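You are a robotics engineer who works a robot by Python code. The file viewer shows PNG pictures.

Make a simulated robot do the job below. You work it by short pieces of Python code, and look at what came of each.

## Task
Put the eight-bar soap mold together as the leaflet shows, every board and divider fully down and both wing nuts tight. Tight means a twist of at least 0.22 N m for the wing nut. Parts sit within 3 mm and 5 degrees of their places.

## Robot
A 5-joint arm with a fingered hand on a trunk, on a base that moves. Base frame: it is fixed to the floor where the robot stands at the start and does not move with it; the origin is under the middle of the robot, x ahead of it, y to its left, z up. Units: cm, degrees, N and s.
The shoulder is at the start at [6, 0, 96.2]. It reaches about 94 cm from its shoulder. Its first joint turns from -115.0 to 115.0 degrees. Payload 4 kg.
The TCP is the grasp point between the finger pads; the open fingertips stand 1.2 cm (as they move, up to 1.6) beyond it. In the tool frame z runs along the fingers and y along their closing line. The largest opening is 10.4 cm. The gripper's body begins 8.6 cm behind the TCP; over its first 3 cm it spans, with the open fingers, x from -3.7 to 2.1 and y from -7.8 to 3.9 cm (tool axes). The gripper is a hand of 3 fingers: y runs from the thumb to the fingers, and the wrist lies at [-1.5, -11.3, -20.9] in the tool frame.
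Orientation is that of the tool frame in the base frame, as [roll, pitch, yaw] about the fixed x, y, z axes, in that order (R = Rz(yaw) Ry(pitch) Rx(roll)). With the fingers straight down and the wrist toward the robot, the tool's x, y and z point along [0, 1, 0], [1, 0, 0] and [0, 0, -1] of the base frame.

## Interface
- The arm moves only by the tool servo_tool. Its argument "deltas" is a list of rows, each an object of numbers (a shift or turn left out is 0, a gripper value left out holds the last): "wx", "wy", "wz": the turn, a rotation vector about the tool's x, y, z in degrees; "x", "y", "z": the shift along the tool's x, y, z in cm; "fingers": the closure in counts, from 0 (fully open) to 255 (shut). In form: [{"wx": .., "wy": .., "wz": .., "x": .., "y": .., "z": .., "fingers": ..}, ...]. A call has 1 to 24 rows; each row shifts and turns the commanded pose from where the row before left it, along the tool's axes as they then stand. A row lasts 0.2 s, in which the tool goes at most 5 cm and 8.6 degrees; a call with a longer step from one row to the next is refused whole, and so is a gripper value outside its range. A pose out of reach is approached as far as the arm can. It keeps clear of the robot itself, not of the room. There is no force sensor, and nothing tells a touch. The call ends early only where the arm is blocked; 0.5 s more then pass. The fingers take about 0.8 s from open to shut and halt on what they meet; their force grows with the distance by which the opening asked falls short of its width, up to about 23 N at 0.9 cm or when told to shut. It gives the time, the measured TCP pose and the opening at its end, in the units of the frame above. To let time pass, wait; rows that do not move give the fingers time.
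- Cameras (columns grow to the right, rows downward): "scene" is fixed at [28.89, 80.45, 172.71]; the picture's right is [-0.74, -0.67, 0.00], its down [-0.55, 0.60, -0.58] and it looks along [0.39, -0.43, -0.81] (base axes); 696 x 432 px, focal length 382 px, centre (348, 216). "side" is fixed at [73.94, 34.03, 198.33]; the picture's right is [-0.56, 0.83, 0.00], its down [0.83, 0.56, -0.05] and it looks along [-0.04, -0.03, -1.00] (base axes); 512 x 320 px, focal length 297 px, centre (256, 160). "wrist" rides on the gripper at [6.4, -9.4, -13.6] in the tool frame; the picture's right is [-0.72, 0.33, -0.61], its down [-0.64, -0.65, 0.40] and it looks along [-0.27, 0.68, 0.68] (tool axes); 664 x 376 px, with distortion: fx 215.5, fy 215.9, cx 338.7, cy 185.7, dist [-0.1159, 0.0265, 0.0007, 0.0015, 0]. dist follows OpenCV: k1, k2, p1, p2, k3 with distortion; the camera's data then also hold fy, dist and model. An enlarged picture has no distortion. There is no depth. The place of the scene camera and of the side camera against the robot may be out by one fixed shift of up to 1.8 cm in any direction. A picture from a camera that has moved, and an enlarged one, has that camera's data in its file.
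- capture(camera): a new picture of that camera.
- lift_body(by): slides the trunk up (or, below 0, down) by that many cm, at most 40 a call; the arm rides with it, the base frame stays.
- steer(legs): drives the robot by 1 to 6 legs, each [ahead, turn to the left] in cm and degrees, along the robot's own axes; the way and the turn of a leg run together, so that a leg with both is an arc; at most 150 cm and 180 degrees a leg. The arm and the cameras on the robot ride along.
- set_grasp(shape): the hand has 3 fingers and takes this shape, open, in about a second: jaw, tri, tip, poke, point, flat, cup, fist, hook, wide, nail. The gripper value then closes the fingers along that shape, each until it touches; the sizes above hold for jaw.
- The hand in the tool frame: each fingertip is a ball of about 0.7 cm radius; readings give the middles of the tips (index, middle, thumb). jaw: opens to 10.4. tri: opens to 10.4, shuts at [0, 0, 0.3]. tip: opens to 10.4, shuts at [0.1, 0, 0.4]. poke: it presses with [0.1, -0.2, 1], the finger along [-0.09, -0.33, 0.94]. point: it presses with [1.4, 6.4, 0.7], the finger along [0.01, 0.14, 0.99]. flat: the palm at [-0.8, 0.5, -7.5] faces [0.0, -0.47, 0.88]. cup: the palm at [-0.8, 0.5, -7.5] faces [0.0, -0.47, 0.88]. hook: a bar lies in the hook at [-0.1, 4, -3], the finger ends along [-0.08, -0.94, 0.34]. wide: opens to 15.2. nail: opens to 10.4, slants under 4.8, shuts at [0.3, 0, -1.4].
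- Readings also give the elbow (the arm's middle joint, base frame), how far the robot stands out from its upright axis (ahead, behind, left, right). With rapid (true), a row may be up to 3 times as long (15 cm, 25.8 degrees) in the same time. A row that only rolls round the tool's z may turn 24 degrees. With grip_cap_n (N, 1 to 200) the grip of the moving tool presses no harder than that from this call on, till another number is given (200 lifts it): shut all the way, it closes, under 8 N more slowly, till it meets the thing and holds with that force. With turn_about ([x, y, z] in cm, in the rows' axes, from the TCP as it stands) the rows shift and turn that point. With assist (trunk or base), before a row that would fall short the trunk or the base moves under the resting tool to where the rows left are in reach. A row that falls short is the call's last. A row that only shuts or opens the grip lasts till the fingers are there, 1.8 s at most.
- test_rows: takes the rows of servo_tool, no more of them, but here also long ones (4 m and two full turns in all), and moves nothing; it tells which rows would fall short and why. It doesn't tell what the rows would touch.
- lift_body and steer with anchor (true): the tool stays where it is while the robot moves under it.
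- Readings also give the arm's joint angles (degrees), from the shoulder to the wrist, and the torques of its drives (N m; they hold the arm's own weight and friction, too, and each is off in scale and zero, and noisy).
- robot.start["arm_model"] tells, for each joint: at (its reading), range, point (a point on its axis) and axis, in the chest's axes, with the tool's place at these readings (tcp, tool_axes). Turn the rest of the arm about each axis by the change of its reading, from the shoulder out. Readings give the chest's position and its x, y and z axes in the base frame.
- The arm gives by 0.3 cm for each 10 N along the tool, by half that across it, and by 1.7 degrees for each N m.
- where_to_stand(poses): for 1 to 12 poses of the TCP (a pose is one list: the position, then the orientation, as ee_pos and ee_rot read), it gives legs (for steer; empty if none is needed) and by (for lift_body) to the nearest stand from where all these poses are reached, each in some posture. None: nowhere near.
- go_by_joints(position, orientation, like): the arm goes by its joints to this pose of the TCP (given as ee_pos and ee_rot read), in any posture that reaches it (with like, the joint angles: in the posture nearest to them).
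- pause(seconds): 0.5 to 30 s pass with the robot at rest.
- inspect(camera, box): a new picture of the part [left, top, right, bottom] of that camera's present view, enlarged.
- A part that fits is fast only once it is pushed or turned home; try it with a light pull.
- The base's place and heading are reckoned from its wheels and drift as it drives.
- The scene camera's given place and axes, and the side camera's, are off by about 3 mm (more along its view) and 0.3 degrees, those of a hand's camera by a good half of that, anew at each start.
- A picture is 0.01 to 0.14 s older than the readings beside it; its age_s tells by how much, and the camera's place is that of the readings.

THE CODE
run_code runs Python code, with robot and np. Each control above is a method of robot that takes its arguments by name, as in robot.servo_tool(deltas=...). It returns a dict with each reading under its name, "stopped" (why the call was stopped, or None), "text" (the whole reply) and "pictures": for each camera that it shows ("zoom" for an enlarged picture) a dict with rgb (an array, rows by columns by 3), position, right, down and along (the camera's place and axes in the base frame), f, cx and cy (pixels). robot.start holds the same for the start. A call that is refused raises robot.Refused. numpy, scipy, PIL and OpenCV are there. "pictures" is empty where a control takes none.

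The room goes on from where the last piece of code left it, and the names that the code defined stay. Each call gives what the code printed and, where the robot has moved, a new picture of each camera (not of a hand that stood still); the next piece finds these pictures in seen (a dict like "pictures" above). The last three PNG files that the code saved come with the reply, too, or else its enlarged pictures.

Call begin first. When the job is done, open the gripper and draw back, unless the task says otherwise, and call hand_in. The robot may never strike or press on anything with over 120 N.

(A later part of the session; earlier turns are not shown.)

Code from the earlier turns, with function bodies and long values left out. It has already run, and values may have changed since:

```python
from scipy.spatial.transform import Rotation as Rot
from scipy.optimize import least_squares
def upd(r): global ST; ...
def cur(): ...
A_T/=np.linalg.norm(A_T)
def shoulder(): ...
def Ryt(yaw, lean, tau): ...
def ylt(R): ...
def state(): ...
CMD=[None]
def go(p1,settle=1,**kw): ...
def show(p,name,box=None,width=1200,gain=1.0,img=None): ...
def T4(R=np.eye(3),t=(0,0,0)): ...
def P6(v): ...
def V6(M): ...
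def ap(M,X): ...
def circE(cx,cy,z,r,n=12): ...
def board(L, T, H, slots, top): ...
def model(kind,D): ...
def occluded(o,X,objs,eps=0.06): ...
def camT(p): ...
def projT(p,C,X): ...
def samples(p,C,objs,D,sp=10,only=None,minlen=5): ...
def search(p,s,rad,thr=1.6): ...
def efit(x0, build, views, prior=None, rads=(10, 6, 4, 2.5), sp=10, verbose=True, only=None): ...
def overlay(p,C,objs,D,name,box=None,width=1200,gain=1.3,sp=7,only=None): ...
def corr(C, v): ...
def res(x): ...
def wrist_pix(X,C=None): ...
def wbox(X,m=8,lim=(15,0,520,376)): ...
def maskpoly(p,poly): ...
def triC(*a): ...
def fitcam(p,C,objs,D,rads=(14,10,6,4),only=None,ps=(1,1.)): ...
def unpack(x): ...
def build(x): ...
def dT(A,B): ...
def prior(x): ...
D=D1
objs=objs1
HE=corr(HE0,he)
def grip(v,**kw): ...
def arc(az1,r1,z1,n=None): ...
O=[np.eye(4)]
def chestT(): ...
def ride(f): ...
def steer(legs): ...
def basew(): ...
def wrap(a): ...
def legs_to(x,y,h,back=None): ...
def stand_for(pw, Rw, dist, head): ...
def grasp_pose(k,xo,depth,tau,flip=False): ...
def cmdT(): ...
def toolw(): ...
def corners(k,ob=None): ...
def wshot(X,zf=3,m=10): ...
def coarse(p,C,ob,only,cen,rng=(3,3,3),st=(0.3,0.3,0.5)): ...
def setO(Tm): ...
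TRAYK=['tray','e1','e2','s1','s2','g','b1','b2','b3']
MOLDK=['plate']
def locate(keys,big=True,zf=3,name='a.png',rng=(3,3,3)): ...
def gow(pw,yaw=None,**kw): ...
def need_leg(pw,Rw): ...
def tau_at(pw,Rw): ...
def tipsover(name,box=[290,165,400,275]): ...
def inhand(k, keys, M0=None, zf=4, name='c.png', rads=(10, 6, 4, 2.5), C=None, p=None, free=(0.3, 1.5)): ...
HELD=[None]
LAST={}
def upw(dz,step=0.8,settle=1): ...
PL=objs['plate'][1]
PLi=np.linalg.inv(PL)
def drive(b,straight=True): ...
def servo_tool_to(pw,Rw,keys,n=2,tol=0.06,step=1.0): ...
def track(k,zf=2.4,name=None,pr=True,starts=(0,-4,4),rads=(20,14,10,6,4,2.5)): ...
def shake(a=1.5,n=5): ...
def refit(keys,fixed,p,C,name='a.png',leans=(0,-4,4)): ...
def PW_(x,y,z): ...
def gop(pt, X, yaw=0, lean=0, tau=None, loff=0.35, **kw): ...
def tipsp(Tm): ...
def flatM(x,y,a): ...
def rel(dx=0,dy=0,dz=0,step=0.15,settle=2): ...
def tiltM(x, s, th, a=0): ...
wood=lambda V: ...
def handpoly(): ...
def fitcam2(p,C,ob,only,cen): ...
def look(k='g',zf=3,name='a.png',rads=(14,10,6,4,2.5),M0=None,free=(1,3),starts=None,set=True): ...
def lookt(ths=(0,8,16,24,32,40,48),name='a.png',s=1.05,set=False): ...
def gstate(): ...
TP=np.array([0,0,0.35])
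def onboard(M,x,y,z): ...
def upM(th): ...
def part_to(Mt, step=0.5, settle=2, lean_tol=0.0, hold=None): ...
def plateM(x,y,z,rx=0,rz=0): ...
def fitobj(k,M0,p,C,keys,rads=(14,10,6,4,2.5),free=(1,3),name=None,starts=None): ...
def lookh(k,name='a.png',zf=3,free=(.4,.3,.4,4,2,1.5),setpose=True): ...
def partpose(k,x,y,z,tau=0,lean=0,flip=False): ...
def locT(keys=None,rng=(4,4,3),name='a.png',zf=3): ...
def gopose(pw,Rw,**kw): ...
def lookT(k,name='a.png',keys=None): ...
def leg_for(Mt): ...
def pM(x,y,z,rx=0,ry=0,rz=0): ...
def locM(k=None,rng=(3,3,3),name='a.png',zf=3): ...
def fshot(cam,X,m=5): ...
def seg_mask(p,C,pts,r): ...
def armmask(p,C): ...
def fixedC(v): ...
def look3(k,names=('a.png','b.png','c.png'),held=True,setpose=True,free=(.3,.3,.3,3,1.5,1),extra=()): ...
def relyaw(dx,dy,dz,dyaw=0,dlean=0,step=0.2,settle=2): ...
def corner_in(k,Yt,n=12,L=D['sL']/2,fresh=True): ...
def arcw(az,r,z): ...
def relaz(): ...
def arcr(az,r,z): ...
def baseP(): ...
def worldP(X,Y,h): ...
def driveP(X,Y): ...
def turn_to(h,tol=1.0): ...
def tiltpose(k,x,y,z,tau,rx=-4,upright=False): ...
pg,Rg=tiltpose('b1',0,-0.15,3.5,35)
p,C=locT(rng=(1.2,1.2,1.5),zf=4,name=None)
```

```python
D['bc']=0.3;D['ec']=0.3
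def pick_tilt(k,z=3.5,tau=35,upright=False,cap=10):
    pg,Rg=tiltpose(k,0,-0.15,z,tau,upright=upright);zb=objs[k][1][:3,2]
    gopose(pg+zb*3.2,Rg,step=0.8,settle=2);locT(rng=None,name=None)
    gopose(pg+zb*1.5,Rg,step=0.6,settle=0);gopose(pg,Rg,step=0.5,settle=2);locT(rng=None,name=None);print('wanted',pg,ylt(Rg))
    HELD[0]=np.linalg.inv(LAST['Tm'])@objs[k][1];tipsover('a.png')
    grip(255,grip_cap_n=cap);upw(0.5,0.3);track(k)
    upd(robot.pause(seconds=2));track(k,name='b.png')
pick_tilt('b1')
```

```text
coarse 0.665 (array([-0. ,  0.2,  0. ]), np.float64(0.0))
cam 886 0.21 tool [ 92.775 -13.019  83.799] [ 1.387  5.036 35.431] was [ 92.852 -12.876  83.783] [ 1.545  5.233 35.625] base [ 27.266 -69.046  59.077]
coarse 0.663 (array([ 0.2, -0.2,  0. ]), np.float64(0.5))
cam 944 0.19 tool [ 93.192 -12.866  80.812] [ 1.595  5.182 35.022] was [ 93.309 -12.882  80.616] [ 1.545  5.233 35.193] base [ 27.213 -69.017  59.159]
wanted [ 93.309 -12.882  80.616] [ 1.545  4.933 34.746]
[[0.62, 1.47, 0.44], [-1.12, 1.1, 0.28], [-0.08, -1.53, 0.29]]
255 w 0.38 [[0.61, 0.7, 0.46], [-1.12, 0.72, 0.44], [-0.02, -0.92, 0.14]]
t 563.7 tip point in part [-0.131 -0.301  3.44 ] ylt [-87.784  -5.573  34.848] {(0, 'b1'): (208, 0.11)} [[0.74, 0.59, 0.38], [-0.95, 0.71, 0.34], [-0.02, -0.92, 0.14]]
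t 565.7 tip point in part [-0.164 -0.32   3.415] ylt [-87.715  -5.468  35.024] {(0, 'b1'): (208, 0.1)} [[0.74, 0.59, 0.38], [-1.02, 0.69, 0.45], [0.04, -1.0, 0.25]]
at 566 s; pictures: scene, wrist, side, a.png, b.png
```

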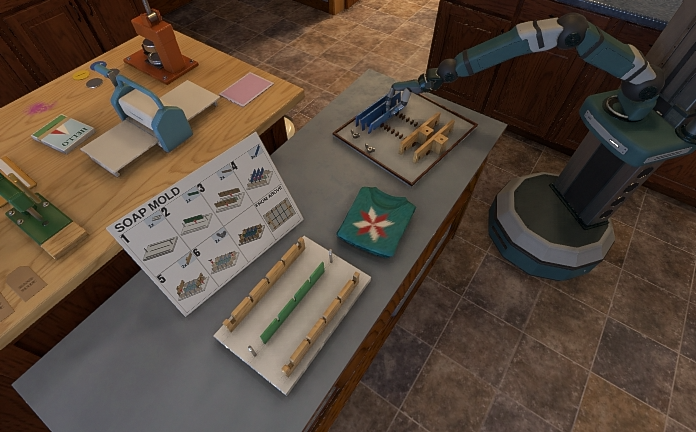

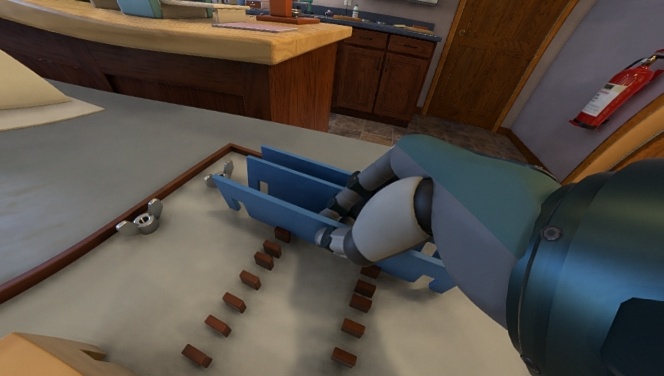

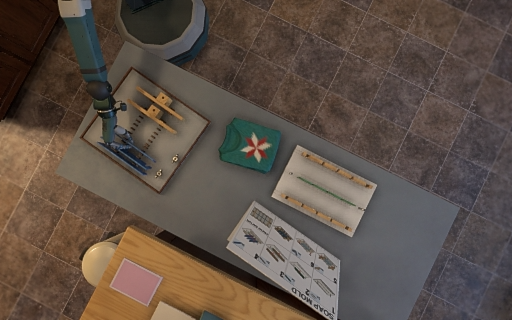

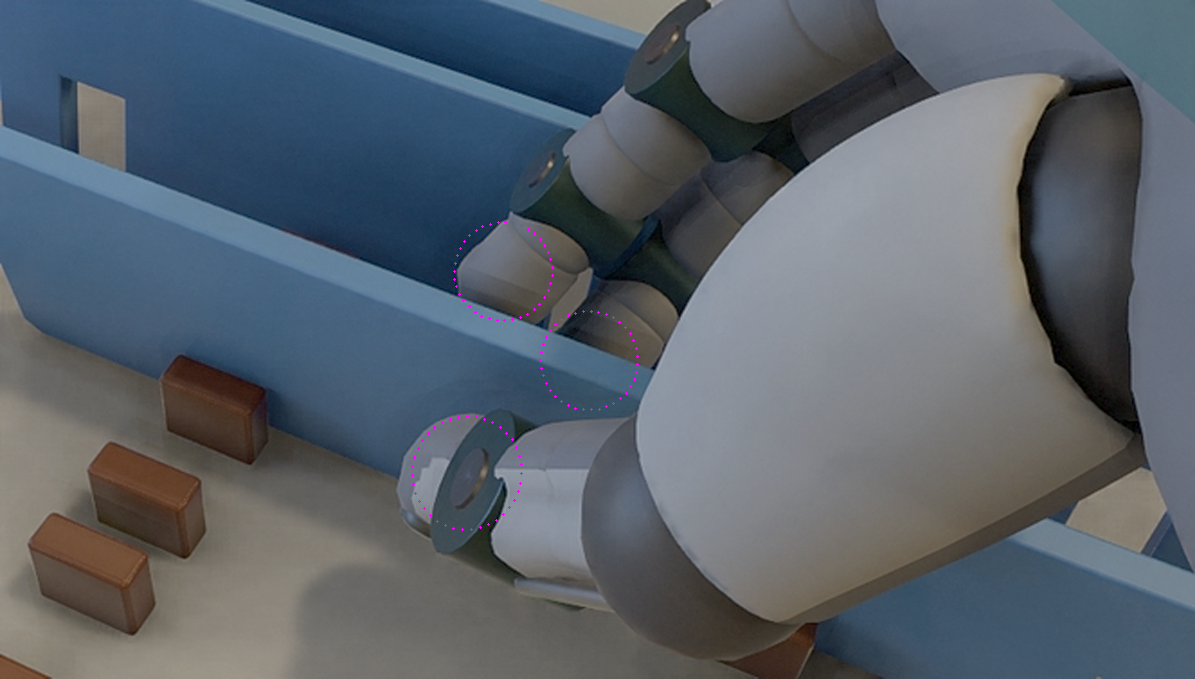

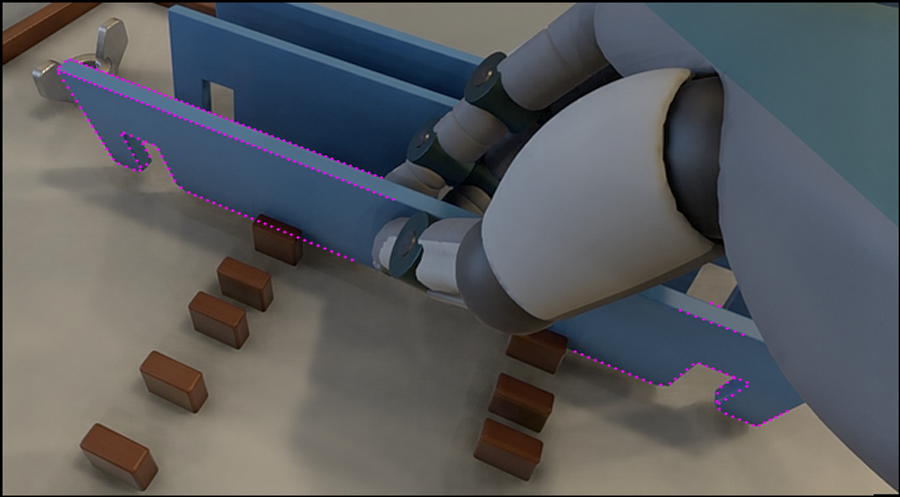

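```python
def upz(dz,step=1.0,settle=0):
    p,R=CMD[0];return go(p+[0,0,dz],step=step,settle=settle)
def heldok(k,z0,name=None):
    track(k,name=name);h=ap(np.linalg.inv(HELD[0]),TP[None])[0];assert abs(h[2]-z0)<0.35 and abs(h[0])<0.8,h
def waz():
    d=ap(O[0],(np.array([CMD[0][0],shoulder()])));d=d[0]-d[1];return np.degrees(np.arctan2(d[1],d[0])),np.hypot(*d[:2])
def arcw(az,r,z): return arcr(relaz()+wrap(az-waz()[0]),r,z)
def level_part():
    # lean the hand so that the held part stands upright
    y,l,t=ylt(CMD[0][1]);M=toolw()@HELD[0];n=M[:3,1];e=np.degrees(np.arcsin(n[2]))*np.sign(n@toolw()[:3,1]);go(CMD[0][0],lean=l-e,settle=0)
upw(1.5,0.5);heldok('b1',3.45);upd(robot.pause(seconds=2));heldok('b1',3.45)
upw(10.5,1.5);level_part();TRAYK.remove('b1');heldok('b1',3.45)
print(waz(),baseP());arcw(42,66,93);steer([[-2,0]]);turn_to(78,3);arcw(42,66,93);turn_to(97.5,1);arcw(42,64,93);heldok('b1',3.45,'a.png');print(baseP(),toolw()[:3,3])
```

```text
t 566.5 tip point in part [-0.142 -0.338  3.464] ylt [-90.806   2.797  34.47 ] {(0, 'b1'): (212, 0.09)} [[0.74, 0.59, 0.38], [-1.02, 0.69, 0.45], [0.07, -0.84, 0.28]]
t 568.5 tip point in part [-0.132 -0.335  3.468] ylt [-90.724   2.788  34.406] {(0, 'b1'): (211, 0.09)} [[0.74, 0.59, 0.38], [-1.02, 0.69, 0.45], [0.07, -0.84, 0.28]]
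t 570.8 tip point in part [-0.131 -0.333  3.475] ylt [-90.818   2.981  34.452] {(0, 'b1'): (198, 0.1)} [[0.74, 0.59, 0.38], [-1.02, 0.69, 0.45], [0.07, -0.84, 0.28]]
(np.float64(38.97615699809854), np.float64(80.9672133502498)) [-124.246   54.214   59.126]
t 579.8 tip point in part [-0.158 -0.313  3.475] ylt [-91.011   4.2    34.639] {(0, 'b1'): (211, 0.08)} [[0.74, 0.59, 0.38], [-1.02, 0.69, 0.45], [0.07, -0.84, 0.28]]
[-125.853   55.377   98.211] [ 72.907 -21.911  92.052]
at 580 s; pictures: scene, wrist, side, a.png
```

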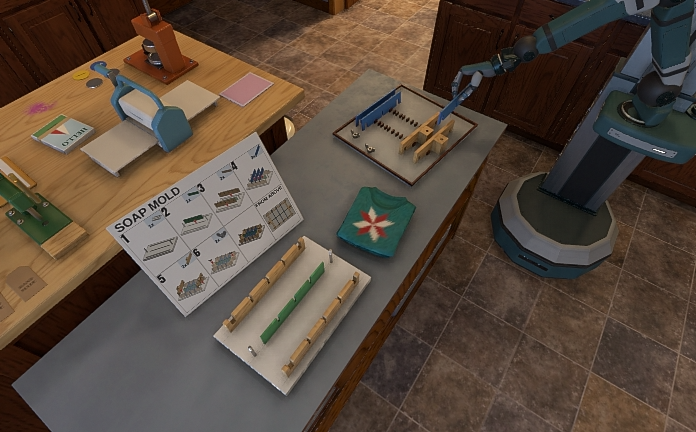

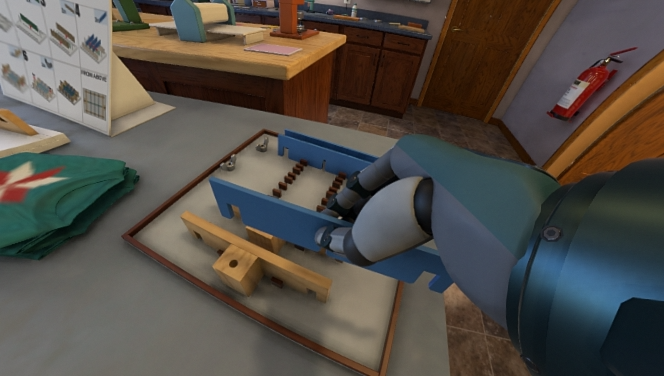

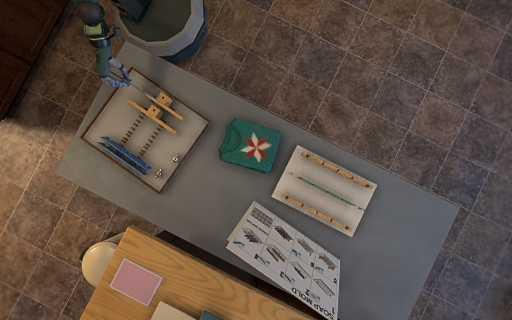

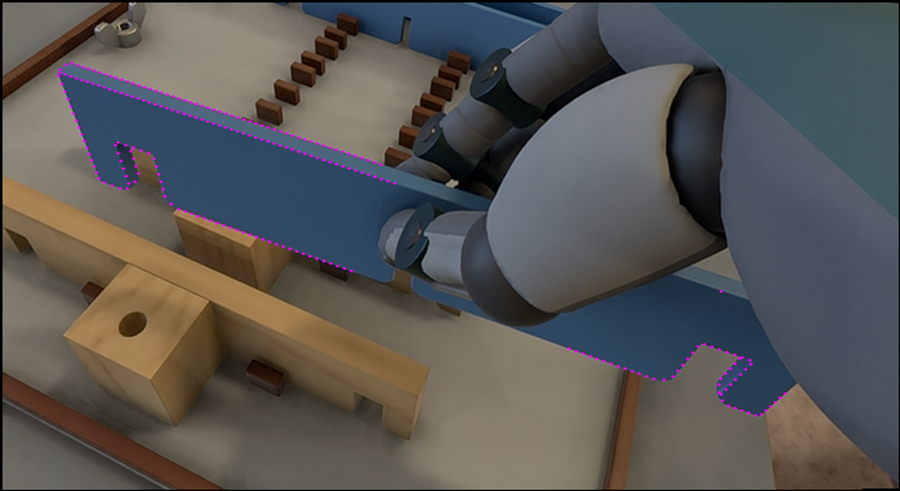

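```python
import inspect as _ins, types
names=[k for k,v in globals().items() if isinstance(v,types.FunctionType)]
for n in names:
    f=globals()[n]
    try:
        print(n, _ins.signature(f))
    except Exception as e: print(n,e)
state()
print(baseP(), basew())
```

```text
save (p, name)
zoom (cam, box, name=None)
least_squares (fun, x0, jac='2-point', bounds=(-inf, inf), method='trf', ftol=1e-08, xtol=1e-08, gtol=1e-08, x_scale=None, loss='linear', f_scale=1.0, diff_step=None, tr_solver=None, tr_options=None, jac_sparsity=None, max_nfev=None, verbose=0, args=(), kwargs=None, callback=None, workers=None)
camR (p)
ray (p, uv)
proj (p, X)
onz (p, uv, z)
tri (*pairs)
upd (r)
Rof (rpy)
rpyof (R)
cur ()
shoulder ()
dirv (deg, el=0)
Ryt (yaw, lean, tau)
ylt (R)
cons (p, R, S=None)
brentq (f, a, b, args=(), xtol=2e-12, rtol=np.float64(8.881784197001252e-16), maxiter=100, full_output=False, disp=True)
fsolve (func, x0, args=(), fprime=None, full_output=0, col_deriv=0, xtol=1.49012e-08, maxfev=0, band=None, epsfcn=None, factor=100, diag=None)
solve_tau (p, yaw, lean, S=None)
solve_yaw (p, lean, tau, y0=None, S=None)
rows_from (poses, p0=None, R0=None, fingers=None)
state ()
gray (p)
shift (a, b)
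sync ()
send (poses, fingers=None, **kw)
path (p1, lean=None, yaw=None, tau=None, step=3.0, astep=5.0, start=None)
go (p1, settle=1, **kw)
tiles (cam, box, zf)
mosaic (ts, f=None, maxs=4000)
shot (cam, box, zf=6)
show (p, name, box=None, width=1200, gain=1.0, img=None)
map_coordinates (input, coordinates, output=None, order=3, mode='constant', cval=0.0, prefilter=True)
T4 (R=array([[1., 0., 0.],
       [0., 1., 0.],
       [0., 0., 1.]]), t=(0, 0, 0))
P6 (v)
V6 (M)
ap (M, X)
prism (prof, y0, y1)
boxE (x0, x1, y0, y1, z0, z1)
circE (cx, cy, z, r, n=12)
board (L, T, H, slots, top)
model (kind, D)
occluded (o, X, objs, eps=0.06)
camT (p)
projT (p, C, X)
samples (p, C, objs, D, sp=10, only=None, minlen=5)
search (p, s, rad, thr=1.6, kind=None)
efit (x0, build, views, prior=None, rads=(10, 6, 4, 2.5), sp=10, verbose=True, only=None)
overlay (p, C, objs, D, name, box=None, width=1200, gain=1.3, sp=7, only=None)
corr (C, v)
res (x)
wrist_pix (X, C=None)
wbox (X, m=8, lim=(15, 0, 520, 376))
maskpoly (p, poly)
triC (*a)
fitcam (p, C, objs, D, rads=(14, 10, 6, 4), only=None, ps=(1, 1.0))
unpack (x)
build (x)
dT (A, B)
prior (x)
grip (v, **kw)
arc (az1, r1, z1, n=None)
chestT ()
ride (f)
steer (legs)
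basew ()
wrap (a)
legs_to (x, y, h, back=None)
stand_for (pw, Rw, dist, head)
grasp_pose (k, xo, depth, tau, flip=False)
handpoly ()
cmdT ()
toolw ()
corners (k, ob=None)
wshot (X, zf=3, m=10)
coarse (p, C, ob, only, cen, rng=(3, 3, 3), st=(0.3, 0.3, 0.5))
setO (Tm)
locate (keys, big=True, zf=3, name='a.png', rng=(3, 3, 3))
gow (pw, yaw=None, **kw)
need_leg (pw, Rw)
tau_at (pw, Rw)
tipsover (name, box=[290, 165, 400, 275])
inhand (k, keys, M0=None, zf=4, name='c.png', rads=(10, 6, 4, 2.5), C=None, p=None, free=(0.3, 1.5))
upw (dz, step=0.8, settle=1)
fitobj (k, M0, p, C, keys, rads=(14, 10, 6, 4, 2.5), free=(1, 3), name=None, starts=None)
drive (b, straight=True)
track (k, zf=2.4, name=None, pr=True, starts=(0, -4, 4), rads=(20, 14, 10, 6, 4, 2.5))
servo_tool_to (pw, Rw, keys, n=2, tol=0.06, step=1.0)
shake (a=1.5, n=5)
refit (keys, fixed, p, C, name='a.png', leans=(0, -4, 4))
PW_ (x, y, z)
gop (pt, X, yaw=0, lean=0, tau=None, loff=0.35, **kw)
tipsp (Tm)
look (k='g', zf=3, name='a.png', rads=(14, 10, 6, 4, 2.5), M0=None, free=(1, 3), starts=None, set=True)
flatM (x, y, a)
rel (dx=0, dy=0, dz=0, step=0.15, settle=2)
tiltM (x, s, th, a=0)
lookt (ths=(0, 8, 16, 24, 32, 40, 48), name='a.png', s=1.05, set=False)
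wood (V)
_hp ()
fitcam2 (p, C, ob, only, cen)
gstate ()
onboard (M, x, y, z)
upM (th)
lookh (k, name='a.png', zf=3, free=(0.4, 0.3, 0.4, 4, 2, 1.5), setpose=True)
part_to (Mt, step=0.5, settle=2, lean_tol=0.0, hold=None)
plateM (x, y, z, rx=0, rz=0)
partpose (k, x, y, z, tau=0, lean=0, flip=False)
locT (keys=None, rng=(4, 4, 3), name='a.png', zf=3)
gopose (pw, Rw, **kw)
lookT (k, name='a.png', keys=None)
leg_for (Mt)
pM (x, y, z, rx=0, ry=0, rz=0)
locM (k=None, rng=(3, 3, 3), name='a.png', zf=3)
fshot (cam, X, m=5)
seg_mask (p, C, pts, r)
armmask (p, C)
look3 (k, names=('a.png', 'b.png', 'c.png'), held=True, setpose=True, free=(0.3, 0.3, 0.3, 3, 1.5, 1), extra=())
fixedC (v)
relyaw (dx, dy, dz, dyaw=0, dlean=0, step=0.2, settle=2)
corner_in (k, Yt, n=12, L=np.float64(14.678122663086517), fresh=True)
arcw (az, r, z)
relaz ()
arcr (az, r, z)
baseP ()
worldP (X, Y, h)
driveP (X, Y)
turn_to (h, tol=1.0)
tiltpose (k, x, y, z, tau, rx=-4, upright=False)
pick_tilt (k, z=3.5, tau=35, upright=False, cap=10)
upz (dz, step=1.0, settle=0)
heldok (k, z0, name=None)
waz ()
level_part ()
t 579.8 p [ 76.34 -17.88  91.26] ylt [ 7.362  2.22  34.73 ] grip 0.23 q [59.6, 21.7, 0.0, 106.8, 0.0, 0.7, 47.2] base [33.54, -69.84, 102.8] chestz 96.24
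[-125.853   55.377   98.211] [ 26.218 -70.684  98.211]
at 580 s; pictures: none, as the robot has not moved
```

```python
import dis
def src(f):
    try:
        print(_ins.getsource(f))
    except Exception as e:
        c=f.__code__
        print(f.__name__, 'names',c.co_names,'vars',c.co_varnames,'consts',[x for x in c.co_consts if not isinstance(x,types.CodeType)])
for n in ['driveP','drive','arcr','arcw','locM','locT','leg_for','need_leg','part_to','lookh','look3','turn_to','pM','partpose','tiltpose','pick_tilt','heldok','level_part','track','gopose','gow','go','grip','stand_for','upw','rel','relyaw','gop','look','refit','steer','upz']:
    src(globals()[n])
print(HELD, LAST.keys() if hasattr(LAST,'keys') else LAST)
```

```text
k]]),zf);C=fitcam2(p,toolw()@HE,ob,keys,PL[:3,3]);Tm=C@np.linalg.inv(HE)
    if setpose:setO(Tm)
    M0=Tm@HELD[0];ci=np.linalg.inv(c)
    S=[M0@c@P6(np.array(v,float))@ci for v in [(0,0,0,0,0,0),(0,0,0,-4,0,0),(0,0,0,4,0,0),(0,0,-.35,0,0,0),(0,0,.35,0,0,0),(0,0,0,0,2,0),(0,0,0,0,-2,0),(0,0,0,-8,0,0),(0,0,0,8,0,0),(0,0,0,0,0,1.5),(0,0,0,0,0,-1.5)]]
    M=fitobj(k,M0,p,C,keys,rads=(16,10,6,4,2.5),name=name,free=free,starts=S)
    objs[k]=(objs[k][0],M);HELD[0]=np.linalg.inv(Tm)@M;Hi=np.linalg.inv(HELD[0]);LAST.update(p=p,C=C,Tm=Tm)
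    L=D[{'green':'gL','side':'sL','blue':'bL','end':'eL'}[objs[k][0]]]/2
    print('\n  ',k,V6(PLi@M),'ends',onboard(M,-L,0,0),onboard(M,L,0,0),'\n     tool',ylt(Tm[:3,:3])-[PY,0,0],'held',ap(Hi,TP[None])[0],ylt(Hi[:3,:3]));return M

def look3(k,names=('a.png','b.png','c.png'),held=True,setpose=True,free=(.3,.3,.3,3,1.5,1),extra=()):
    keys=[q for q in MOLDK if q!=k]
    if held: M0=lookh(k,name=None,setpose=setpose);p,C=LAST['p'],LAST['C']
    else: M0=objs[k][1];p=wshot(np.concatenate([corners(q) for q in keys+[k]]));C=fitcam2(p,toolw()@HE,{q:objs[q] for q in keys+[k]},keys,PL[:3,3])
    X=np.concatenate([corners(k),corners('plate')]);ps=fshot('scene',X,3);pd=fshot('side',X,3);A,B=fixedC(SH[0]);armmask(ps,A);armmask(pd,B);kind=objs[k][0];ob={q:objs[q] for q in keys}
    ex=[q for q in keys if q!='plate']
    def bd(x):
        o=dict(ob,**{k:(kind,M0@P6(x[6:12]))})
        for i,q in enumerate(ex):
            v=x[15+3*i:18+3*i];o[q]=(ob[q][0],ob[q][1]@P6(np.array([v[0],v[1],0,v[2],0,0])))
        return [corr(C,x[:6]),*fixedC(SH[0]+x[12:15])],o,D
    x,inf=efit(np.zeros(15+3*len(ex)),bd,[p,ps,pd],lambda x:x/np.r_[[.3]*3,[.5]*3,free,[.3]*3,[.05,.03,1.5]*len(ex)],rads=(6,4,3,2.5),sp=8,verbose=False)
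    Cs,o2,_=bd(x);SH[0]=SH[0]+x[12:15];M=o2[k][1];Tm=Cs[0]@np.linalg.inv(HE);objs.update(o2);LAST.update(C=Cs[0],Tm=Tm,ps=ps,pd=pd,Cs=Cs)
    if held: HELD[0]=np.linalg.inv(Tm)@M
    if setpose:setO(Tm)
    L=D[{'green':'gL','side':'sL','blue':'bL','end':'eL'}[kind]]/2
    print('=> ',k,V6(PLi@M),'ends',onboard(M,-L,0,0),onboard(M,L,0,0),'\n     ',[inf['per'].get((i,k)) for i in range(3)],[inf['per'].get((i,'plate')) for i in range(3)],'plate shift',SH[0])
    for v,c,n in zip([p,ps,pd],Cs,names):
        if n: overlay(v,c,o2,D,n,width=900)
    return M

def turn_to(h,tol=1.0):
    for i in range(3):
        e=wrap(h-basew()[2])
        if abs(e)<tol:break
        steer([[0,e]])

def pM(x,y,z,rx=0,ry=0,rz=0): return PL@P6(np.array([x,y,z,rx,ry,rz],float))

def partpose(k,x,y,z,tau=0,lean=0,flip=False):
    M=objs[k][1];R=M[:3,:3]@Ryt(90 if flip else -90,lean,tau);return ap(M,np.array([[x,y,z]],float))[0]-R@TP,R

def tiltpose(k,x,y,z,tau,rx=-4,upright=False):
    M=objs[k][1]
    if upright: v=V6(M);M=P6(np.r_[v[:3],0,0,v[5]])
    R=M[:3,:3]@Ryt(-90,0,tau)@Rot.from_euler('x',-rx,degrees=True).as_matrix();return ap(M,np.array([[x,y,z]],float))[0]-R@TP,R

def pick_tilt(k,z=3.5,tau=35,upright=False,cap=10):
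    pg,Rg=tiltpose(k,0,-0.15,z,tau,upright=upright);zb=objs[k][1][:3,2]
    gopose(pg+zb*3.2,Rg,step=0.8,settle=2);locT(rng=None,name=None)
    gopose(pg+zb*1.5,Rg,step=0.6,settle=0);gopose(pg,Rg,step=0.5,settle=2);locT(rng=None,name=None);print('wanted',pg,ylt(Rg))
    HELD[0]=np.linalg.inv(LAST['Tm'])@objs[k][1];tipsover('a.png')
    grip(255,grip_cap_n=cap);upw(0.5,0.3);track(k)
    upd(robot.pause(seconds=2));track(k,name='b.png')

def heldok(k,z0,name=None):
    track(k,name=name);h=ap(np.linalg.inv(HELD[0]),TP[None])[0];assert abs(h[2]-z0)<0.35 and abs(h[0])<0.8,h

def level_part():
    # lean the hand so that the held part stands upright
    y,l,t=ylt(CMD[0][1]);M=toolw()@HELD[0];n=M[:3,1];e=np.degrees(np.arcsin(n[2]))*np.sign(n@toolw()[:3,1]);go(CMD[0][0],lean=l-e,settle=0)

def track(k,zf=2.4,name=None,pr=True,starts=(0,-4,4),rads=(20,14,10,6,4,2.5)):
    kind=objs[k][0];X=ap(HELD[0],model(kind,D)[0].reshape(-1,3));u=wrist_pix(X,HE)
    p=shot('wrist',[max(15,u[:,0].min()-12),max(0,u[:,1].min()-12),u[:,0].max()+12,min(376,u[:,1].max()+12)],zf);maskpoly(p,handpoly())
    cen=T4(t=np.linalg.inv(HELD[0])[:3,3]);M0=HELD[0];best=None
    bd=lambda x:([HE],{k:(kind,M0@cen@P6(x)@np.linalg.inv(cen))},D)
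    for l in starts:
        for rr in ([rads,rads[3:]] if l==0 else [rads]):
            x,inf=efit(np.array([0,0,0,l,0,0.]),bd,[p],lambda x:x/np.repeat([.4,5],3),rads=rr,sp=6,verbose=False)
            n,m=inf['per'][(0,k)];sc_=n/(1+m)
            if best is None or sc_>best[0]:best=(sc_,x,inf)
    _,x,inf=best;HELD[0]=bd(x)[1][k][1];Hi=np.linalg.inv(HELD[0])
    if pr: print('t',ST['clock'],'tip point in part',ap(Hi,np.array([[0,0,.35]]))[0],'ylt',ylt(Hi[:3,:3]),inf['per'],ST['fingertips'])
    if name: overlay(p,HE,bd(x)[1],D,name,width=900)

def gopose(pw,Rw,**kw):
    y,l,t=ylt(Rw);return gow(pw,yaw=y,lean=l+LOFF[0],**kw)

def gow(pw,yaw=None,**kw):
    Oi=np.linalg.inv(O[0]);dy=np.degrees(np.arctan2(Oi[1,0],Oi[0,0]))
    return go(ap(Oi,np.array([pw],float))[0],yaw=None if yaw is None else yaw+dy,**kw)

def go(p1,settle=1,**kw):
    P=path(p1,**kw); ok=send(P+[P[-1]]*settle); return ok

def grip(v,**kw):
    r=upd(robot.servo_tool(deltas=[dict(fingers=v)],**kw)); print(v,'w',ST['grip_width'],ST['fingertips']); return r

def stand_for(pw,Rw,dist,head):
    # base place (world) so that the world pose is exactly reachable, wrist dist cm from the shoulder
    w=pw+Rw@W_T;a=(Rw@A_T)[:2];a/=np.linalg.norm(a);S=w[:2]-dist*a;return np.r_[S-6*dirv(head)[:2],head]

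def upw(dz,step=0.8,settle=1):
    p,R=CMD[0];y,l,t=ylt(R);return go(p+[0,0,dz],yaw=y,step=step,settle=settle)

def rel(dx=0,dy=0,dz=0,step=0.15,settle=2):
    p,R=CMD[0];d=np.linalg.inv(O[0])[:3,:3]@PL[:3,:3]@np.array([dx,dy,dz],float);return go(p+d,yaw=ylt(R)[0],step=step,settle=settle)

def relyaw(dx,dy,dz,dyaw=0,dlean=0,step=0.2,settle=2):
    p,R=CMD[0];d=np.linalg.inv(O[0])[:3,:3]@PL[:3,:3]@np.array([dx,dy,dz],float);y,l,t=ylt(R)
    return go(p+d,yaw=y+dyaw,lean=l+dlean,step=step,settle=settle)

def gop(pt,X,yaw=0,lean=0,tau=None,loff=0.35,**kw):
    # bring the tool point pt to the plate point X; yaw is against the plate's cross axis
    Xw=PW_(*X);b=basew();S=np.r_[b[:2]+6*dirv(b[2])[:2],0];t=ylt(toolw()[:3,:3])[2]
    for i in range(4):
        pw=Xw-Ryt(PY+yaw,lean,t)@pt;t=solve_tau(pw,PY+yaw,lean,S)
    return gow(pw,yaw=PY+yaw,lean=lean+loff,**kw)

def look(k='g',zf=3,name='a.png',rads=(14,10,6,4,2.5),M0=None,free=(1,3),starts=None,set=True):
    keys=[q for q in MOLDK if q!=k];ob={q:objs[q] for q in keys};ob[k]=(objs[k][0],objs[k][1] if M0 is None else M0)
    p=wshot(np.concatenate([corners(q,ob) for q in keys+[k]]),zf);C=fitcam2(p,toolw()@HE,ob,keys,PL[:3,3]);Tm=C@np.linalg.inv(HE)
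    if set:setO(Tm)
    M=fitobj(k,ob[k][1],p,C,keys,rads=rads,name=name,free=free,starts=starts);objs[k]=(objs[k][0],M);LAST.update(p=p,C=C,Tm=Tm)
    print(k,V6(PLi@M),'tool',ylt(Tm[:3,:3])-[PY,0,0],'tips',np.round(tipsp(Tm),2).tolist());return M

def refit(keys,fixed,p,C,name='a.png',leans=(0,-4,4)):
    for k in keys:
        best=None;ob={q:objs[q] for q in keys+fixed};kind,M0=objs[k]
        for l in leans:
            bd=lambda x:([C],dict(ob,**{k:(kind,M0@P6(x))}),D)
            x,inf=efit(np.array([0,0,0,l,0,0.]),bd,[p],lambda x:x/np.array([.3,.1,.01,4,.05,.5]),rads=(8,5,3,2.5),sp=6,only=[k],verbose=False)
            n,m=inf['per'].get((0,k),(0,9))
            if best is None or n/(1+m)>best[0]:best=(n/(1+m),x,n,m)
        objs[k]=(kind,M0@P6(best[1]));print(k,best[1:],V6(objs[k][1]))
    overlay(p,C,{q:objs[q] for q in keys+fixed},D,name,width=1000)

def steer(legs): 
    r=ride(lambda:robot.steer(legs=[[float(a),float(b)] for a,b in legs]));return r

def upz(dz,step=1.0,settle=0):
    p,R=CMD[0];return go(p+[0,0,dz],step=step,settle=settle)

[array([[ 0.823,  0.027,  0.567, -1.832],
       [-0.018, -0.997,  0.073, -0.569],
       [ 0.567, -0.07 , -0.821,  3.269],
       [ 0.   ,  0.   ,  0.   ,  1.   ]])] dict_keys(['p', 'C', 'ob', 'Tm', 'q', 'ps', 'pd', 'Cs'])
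at 580 s; pictures: none, as the robot has not moved
```

```python
print(waz(), relaz())
heldok('b1',3.475)
driveP(-85,55)
heldok('b1',3.475)
driveP(-42,55)
heldok('b1',3.475)
locM('b1',rng=(5,5,3))
print(baseP())
```

```text
(np.float64(42.015446788649626), np.float64(63.99494479329023)) -56.195985585985085
t 579.8 tip point in part [-0.161 -0.313  3.476] ylt [-91.014   4.209  34.642] {(0, 'b1'): (211, 0.08)} [[0.74, 0.59, 0.38], [-1.02, 0.69, 0.45], [0.07, -0.84, 0.28]]
base [ 20.845 -29.2    97.367] wanted [ 21.423 -30.112   0.   ]
plate frame [-84.023  55.457  97.367]
t 583.2 tip point in part [-0.098 -0.329  3.483] ylt [-87.828   3.493  33.769] {(0, 'b1'): (220, 0.08)} [[0.47, 0.57, 0.34], [-1.01, 0.5, 0.36], [0.03, -1.04, 0.18]]
base [16.347 12.555 96.367] wanted [15.981 12.543  0.   ]
plate frame [-42.034  54.635  96.367]
t 586.3 tip point in part [-0.117 -0.302  3.475] ylt [-89.351   3.297  33.213] {(0, 'b1'): (216, 0.09)} [[0.54, 0.69, 0.44], [-0.96, 0.65, 0.4], [0.03, -0.93, 0.25]]
coarse 0.217 (array([-2. ,  2.8,  0. ]), np.float64(1.5))
coarse 0.278 (array([-0., -0.,  0.]), np.float64(0.0))
cam 235 0.25 tool [66.645 56.349 93.218] [-0.598  2.238 34.65 ] was [64.581 59.8   92.132] [ 0.966  2.78  35.077] base [17.139 10.438 94.803]
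[-44.234  54.118  94.803]
at 586 s; pictures: scene, wrist, side, a.png
```

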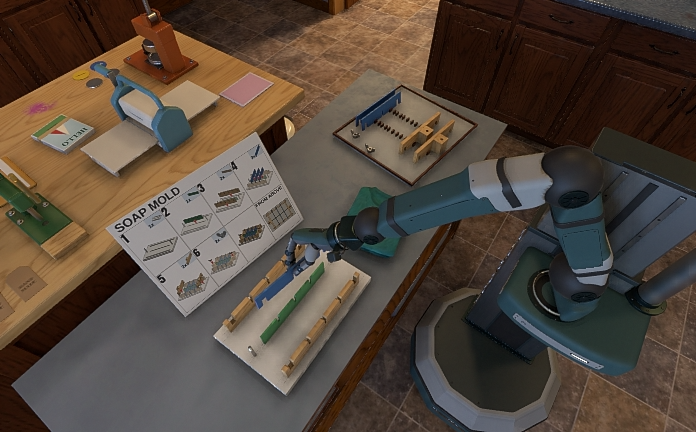

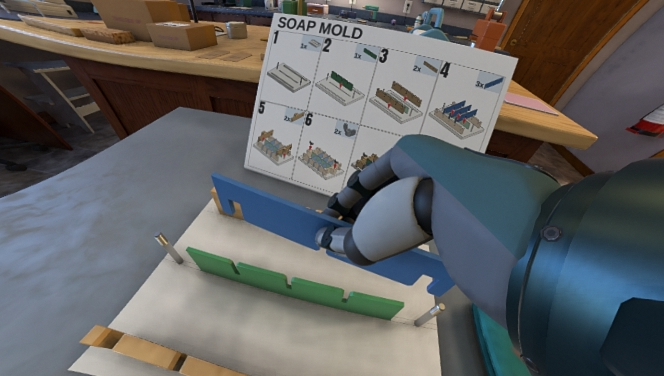

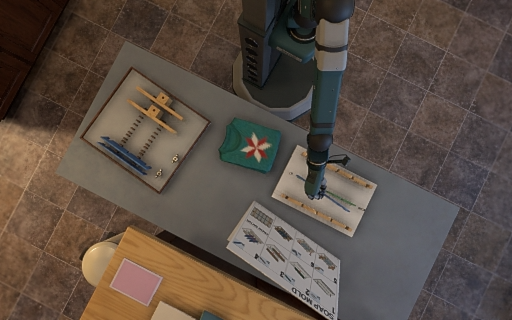

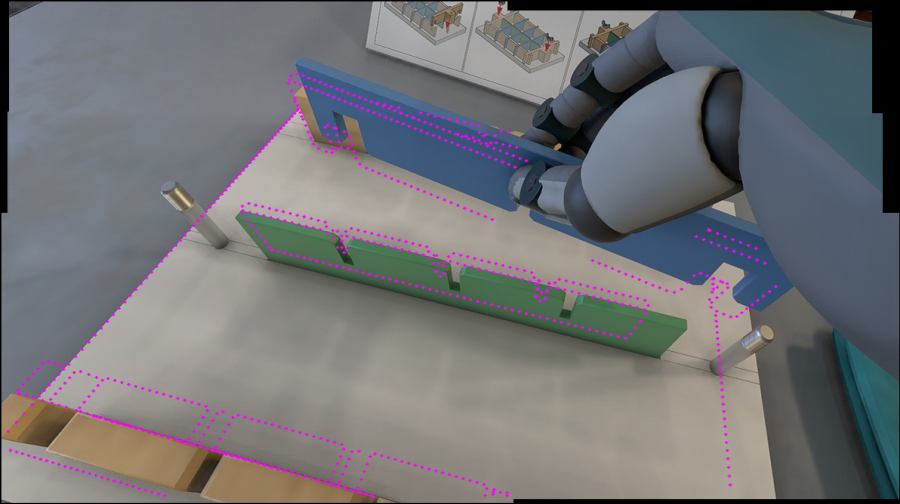

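```python
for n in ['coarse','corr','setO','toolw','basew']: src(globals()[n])
def seed(pairs,width=900,p=None,C=None):
    p=p or LAST['p'];C=LAST['C'] if C is None else C
    s=min(width/p['rgb'].shape[1],width/p['rgb'].shape[0])
    X=np.array([PW_(*a) for a,b in pairs]);U=np.array([b for a,b in pairs])/s
    def mk(x):
        c=PL[:3,3];return T4(t=c+[x[0],x[1],x[3]])@P6(np.array([0,0,0,0,0,x[2]]))@T4(t=-c)@C
    r=least_squares(lambda x:np.r_[(projT(p,mk(x),X)-U).ravel(),x[3]*3],np.zeros(4));print(r.x,np.round(r.fun,1));return mk(r.x)
C=seed([((12.03,0.24,4.96),(237,216)),((-12.03,0.24,4.96),(686,321)),((-12.03,0.24,0),(660,357)),((12.03,0.24,0),(269,260))])
def reloc(C,k=None,name='a.png'):
    p=LAST['p'];keys=[q for q in MOLDK if q!=k];ob={q:objs[q] for q in keys}
    if k: ob[k]=(objs[k][0],C@np.linalg.inv(HE)@HELD[0])
    C=fitcam2(p,C,ob,keys,PL[:3,3]);Tm=C@np.linalg.inv(HE);old=toolw();setO(Tm);LAST.update(p=p,C=C,Tm=Tm)
    print('tool',Tm[:3,3],ylt(Tm[:3,:3]),'was',old[:3,3],ylt(old[:3,:3]),'base',basew(),baseP())
    if name: overlay(p,C,ob,D,name,width=900)
reloc(C,'b1')
```

```text
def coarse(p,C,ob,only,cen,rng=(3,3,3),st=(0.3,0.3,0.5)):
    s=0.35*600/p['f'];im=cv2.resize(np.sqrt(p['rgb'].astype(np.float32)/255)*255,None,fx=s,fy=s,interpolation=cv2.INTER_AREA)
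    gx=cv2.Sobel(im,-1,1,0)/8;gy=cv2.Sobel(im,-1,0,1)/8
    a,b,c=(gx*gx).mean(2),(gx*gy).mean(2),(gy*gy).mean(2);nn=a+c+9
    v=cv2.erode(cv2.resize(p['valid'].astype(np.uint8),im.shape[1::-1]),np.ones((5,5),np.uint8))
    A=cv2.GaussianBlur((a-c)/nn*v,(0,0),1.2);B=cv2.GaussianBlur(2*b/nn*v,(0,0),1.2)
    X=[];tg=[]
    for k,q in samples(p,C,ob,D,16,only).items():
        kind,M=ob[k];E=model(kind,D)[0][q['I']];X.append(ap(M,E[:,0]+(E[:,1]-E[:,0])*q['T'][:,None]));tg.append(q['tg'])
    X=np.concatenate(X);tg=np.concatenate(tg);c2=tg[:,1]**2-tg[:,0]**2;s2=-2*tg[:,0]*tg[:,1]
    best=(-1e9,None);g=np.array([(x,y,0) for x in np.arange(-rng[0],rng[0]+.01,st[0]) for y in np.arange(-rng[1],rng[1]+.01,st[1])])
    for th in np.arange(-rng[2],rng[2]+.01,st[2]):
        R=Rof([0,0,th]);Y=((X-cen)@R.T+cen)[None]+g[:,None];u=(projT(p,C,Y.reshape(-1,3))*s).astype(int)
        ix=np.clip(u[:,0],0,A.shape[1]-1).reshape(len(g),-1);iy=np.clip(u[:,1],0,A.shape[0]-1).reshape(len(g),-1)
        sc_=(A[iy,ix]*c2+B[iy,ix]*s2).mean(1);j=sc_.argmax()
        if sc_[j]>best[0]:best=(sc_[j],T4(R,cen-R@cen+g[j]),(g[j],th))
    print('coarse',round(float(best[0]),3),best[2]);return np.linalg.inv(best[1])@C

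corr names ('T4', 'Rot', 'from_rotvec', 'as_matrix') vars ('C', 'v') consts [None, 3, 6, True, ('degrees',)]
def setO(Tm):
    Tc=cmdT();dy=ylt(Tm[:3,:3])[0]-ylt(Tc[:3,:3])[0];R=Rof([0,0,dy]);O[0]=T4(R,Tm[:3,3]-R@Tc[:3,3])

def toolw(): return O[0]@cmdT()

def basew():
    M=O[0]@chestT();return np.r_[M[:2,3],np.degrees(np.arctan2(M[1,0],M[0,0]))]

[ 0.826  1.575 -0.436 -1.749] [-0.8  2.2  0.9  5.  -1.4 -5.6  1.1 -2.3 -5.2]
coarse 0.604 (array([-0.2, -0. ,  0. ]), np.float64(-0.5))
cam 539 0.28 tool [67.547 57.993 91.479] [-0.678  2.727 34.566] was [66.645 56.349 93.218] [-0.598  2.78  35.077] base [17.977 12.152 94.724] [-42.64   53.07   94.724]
at 586 s; pictures: a.png
```

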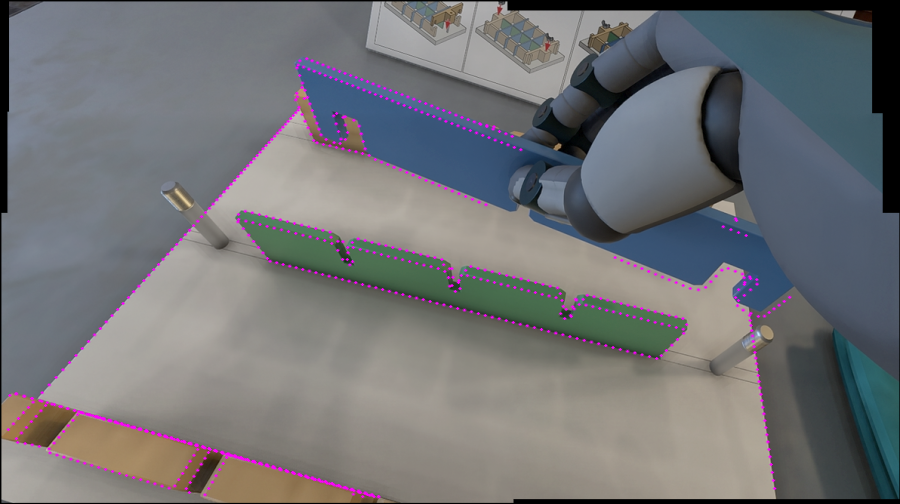

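```python
arcr(-70,58,93); arcr(-108,58,93)
heldok('b1',3.475)
driveP(18,55)
heldok('b1',3.475)
print(ap(PLi,toolw()[None,:3,3]))
```

```text
t 590.6 tip point in part [-0.188 -0.26   3.493] ylt [-87.713   5.416  34.707] {(0, 'b1'): (218, 0.4)} [[0.65, 0.65, 0.43], [-0.96, 0.65, 0.4], [0.11, -0.88, 0.24]]
base [ 8.437 72.024 99.184] wanted [ 8.389 72.06   0.   ]
plate frame [17.958 54.956 99.184]
t 595.2 tip point in part [-0.171 -0.249  3.495] ylt [-88.637   5.437  34.901] {(0, 'b1'): (215, 0.31)} [[0.65, 0.65, 0.43], [-0.96, 0.65, 0.4], [0.11, -0.88, 0.24]]
[[ 7.876 -0.561 12.628]]
at 595 s; pictures: scene, wrist, side, 2157_zoom.png, 2160_zoom.png, 2161_zoom.png
```

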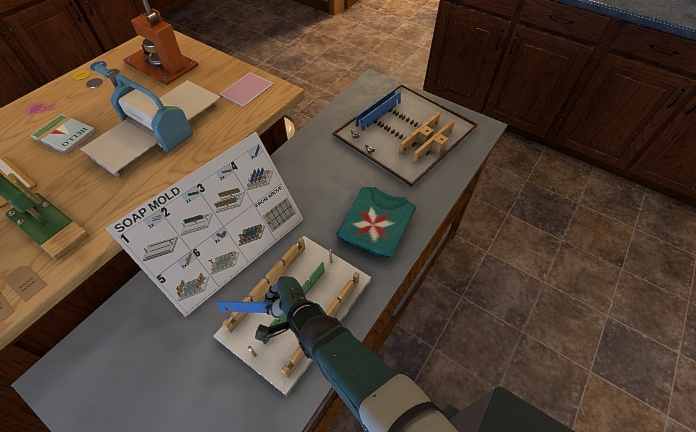

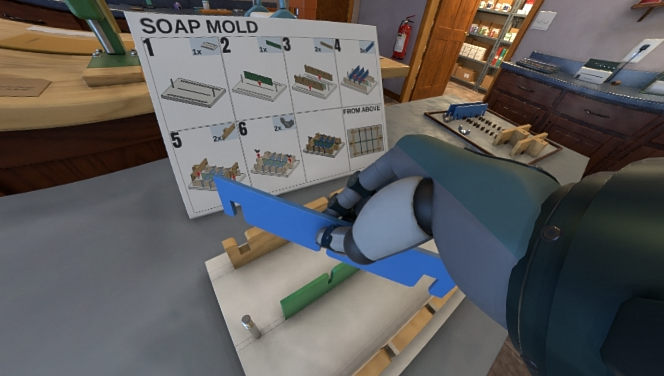

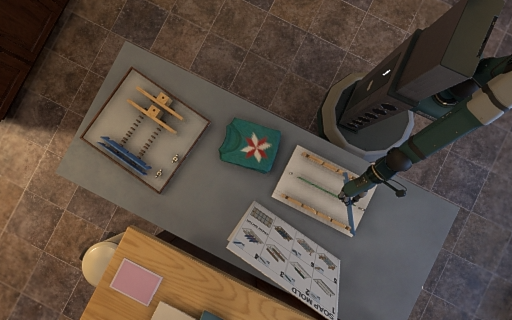

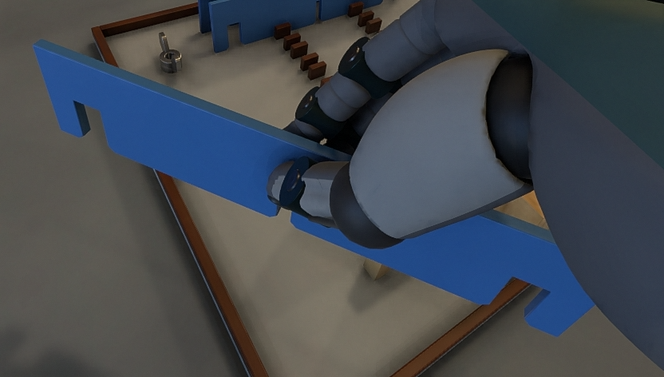

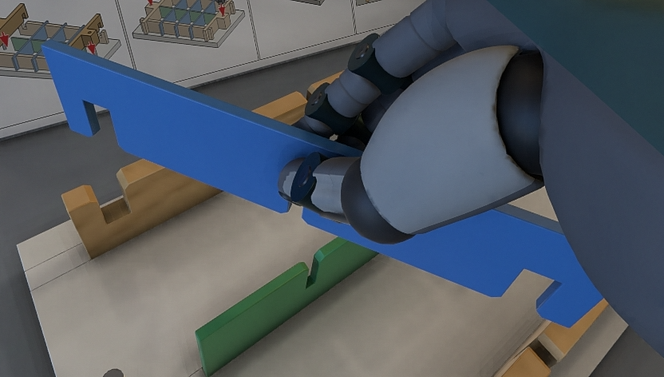

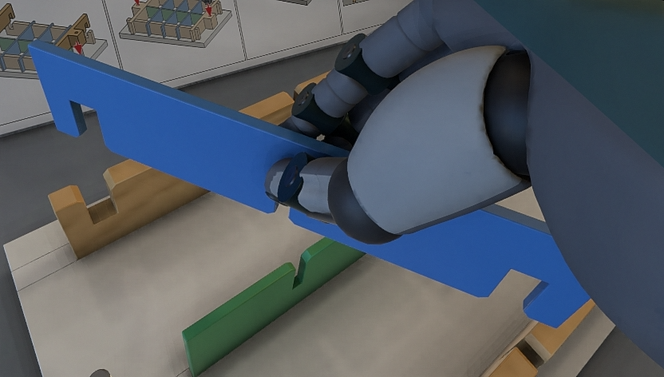

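```python
locM('b1',rng=(4,4,3));print(baseP())
def tgt(X,z,k=None,Y=0):
    # part pose across the mold with the tool's y toward -X
    for rz in (90,-90):
        Mt=pM(X,Y,z,rz=rz);Td=Mt@np.linalg.inv(HELD[0])
        if (PLi[:3,:3]@Td[:3,1])[0]<0: return Mt
Mt=tgt(-6.185,2.5);Td=Mt@np.linalg.inv(HELD[0]);print(V6(PLi@Mt),ylt(Td[:3,:3]))
for dist in (58,60,62,64):
    b=stand_for(Td[:3,3],Td[:3,:3],dist,50);print(dist,b,ap(PLi,np.array([[b[0],b[1],0]]))[0][:2])
```

```text
coarse 0.569 (array([-0.1,  1.4,  0. ]), np.float64(0.5))
coarse 0.587 (array([-0., -0.,  0.]), np.float64(0.0))
cam 352 0.22 tool [64.858 67.775 91.575] [-48.427   3.49   34.619] was [64.784 69.048 91.309] [-48.341   2.78   35.077] base [ 8.516 70.835 99.098]
[16.769 55.029 99.098]
[ -6.185   0.      2.5     0.      0.    -90.   ] [-81.367   5.437  34.901]
58 [  7.058 103.101  50.   ] [48.96  52.392]
60 [  5.687 104.557  50.   ] [50.577 53.567]
62 [  4.316 106.013  50.   ] [52.195 54.743]
64 [  2.945 107.469  50.   ] [53.813 55.919]
at 595 s; pictures: a.png
```

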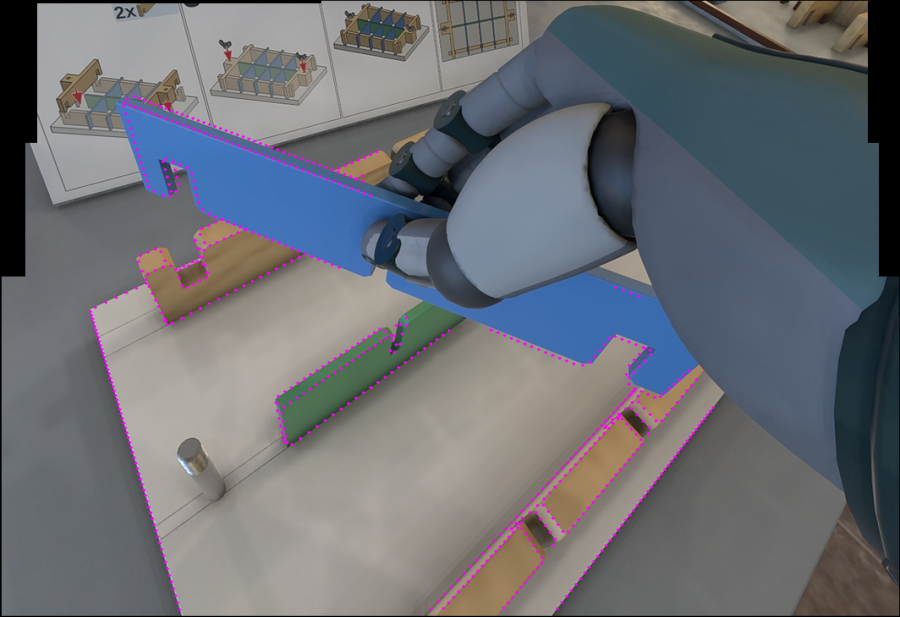

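```python
driveP(52.2,54.7)
turn_to(70,3);arcr(-96,60,93);turn_to(50,1.5)
heldok('b1',3.475)
print(ap(PLi,toolw()[None,:3,3]),baseP())
locM('b1',rng=(4,4,3));print(baseP(),leg_for(tgt(-6.185,2.5)))
```

```text
base [  4.17  106.984  97.6  ] wanted [  4.359 106.023   0.   ]
plate frame [53.177 54.766 97.6  ]
t 603.0 tip point in part [-0.244 -0.264  3.494] ylt [-88.787   5.69   35.456] {(0, 'b1'): (216, 0.41)} [[0.58, 0.67, 0.35], [-0.96, 0.65, 0.4], [0.04, -0.97, 0.25]]
[[ 8.586 15.174 12.983]] [53.219 54.766 49.126]
coarse 0.49 (array([ 0.5, -0.1,  0. ]), np.float64(-0.5))
coarse 0.499 (array([-0.2, -0. ,  0. ]), np.float64(0.0))
cam 675 0.18 tool [48.97  67.811 91.256] [-85.774   3.147  34.298] was [49.086 67.762 91.665] [-86.298   2.78   35.077] base [  3.691 106.663  49.65 ]
[52.919 55.281 49.65 ] -0.2593109603329109
at 603 s; pictures: scene, wrist, side, a.png
```

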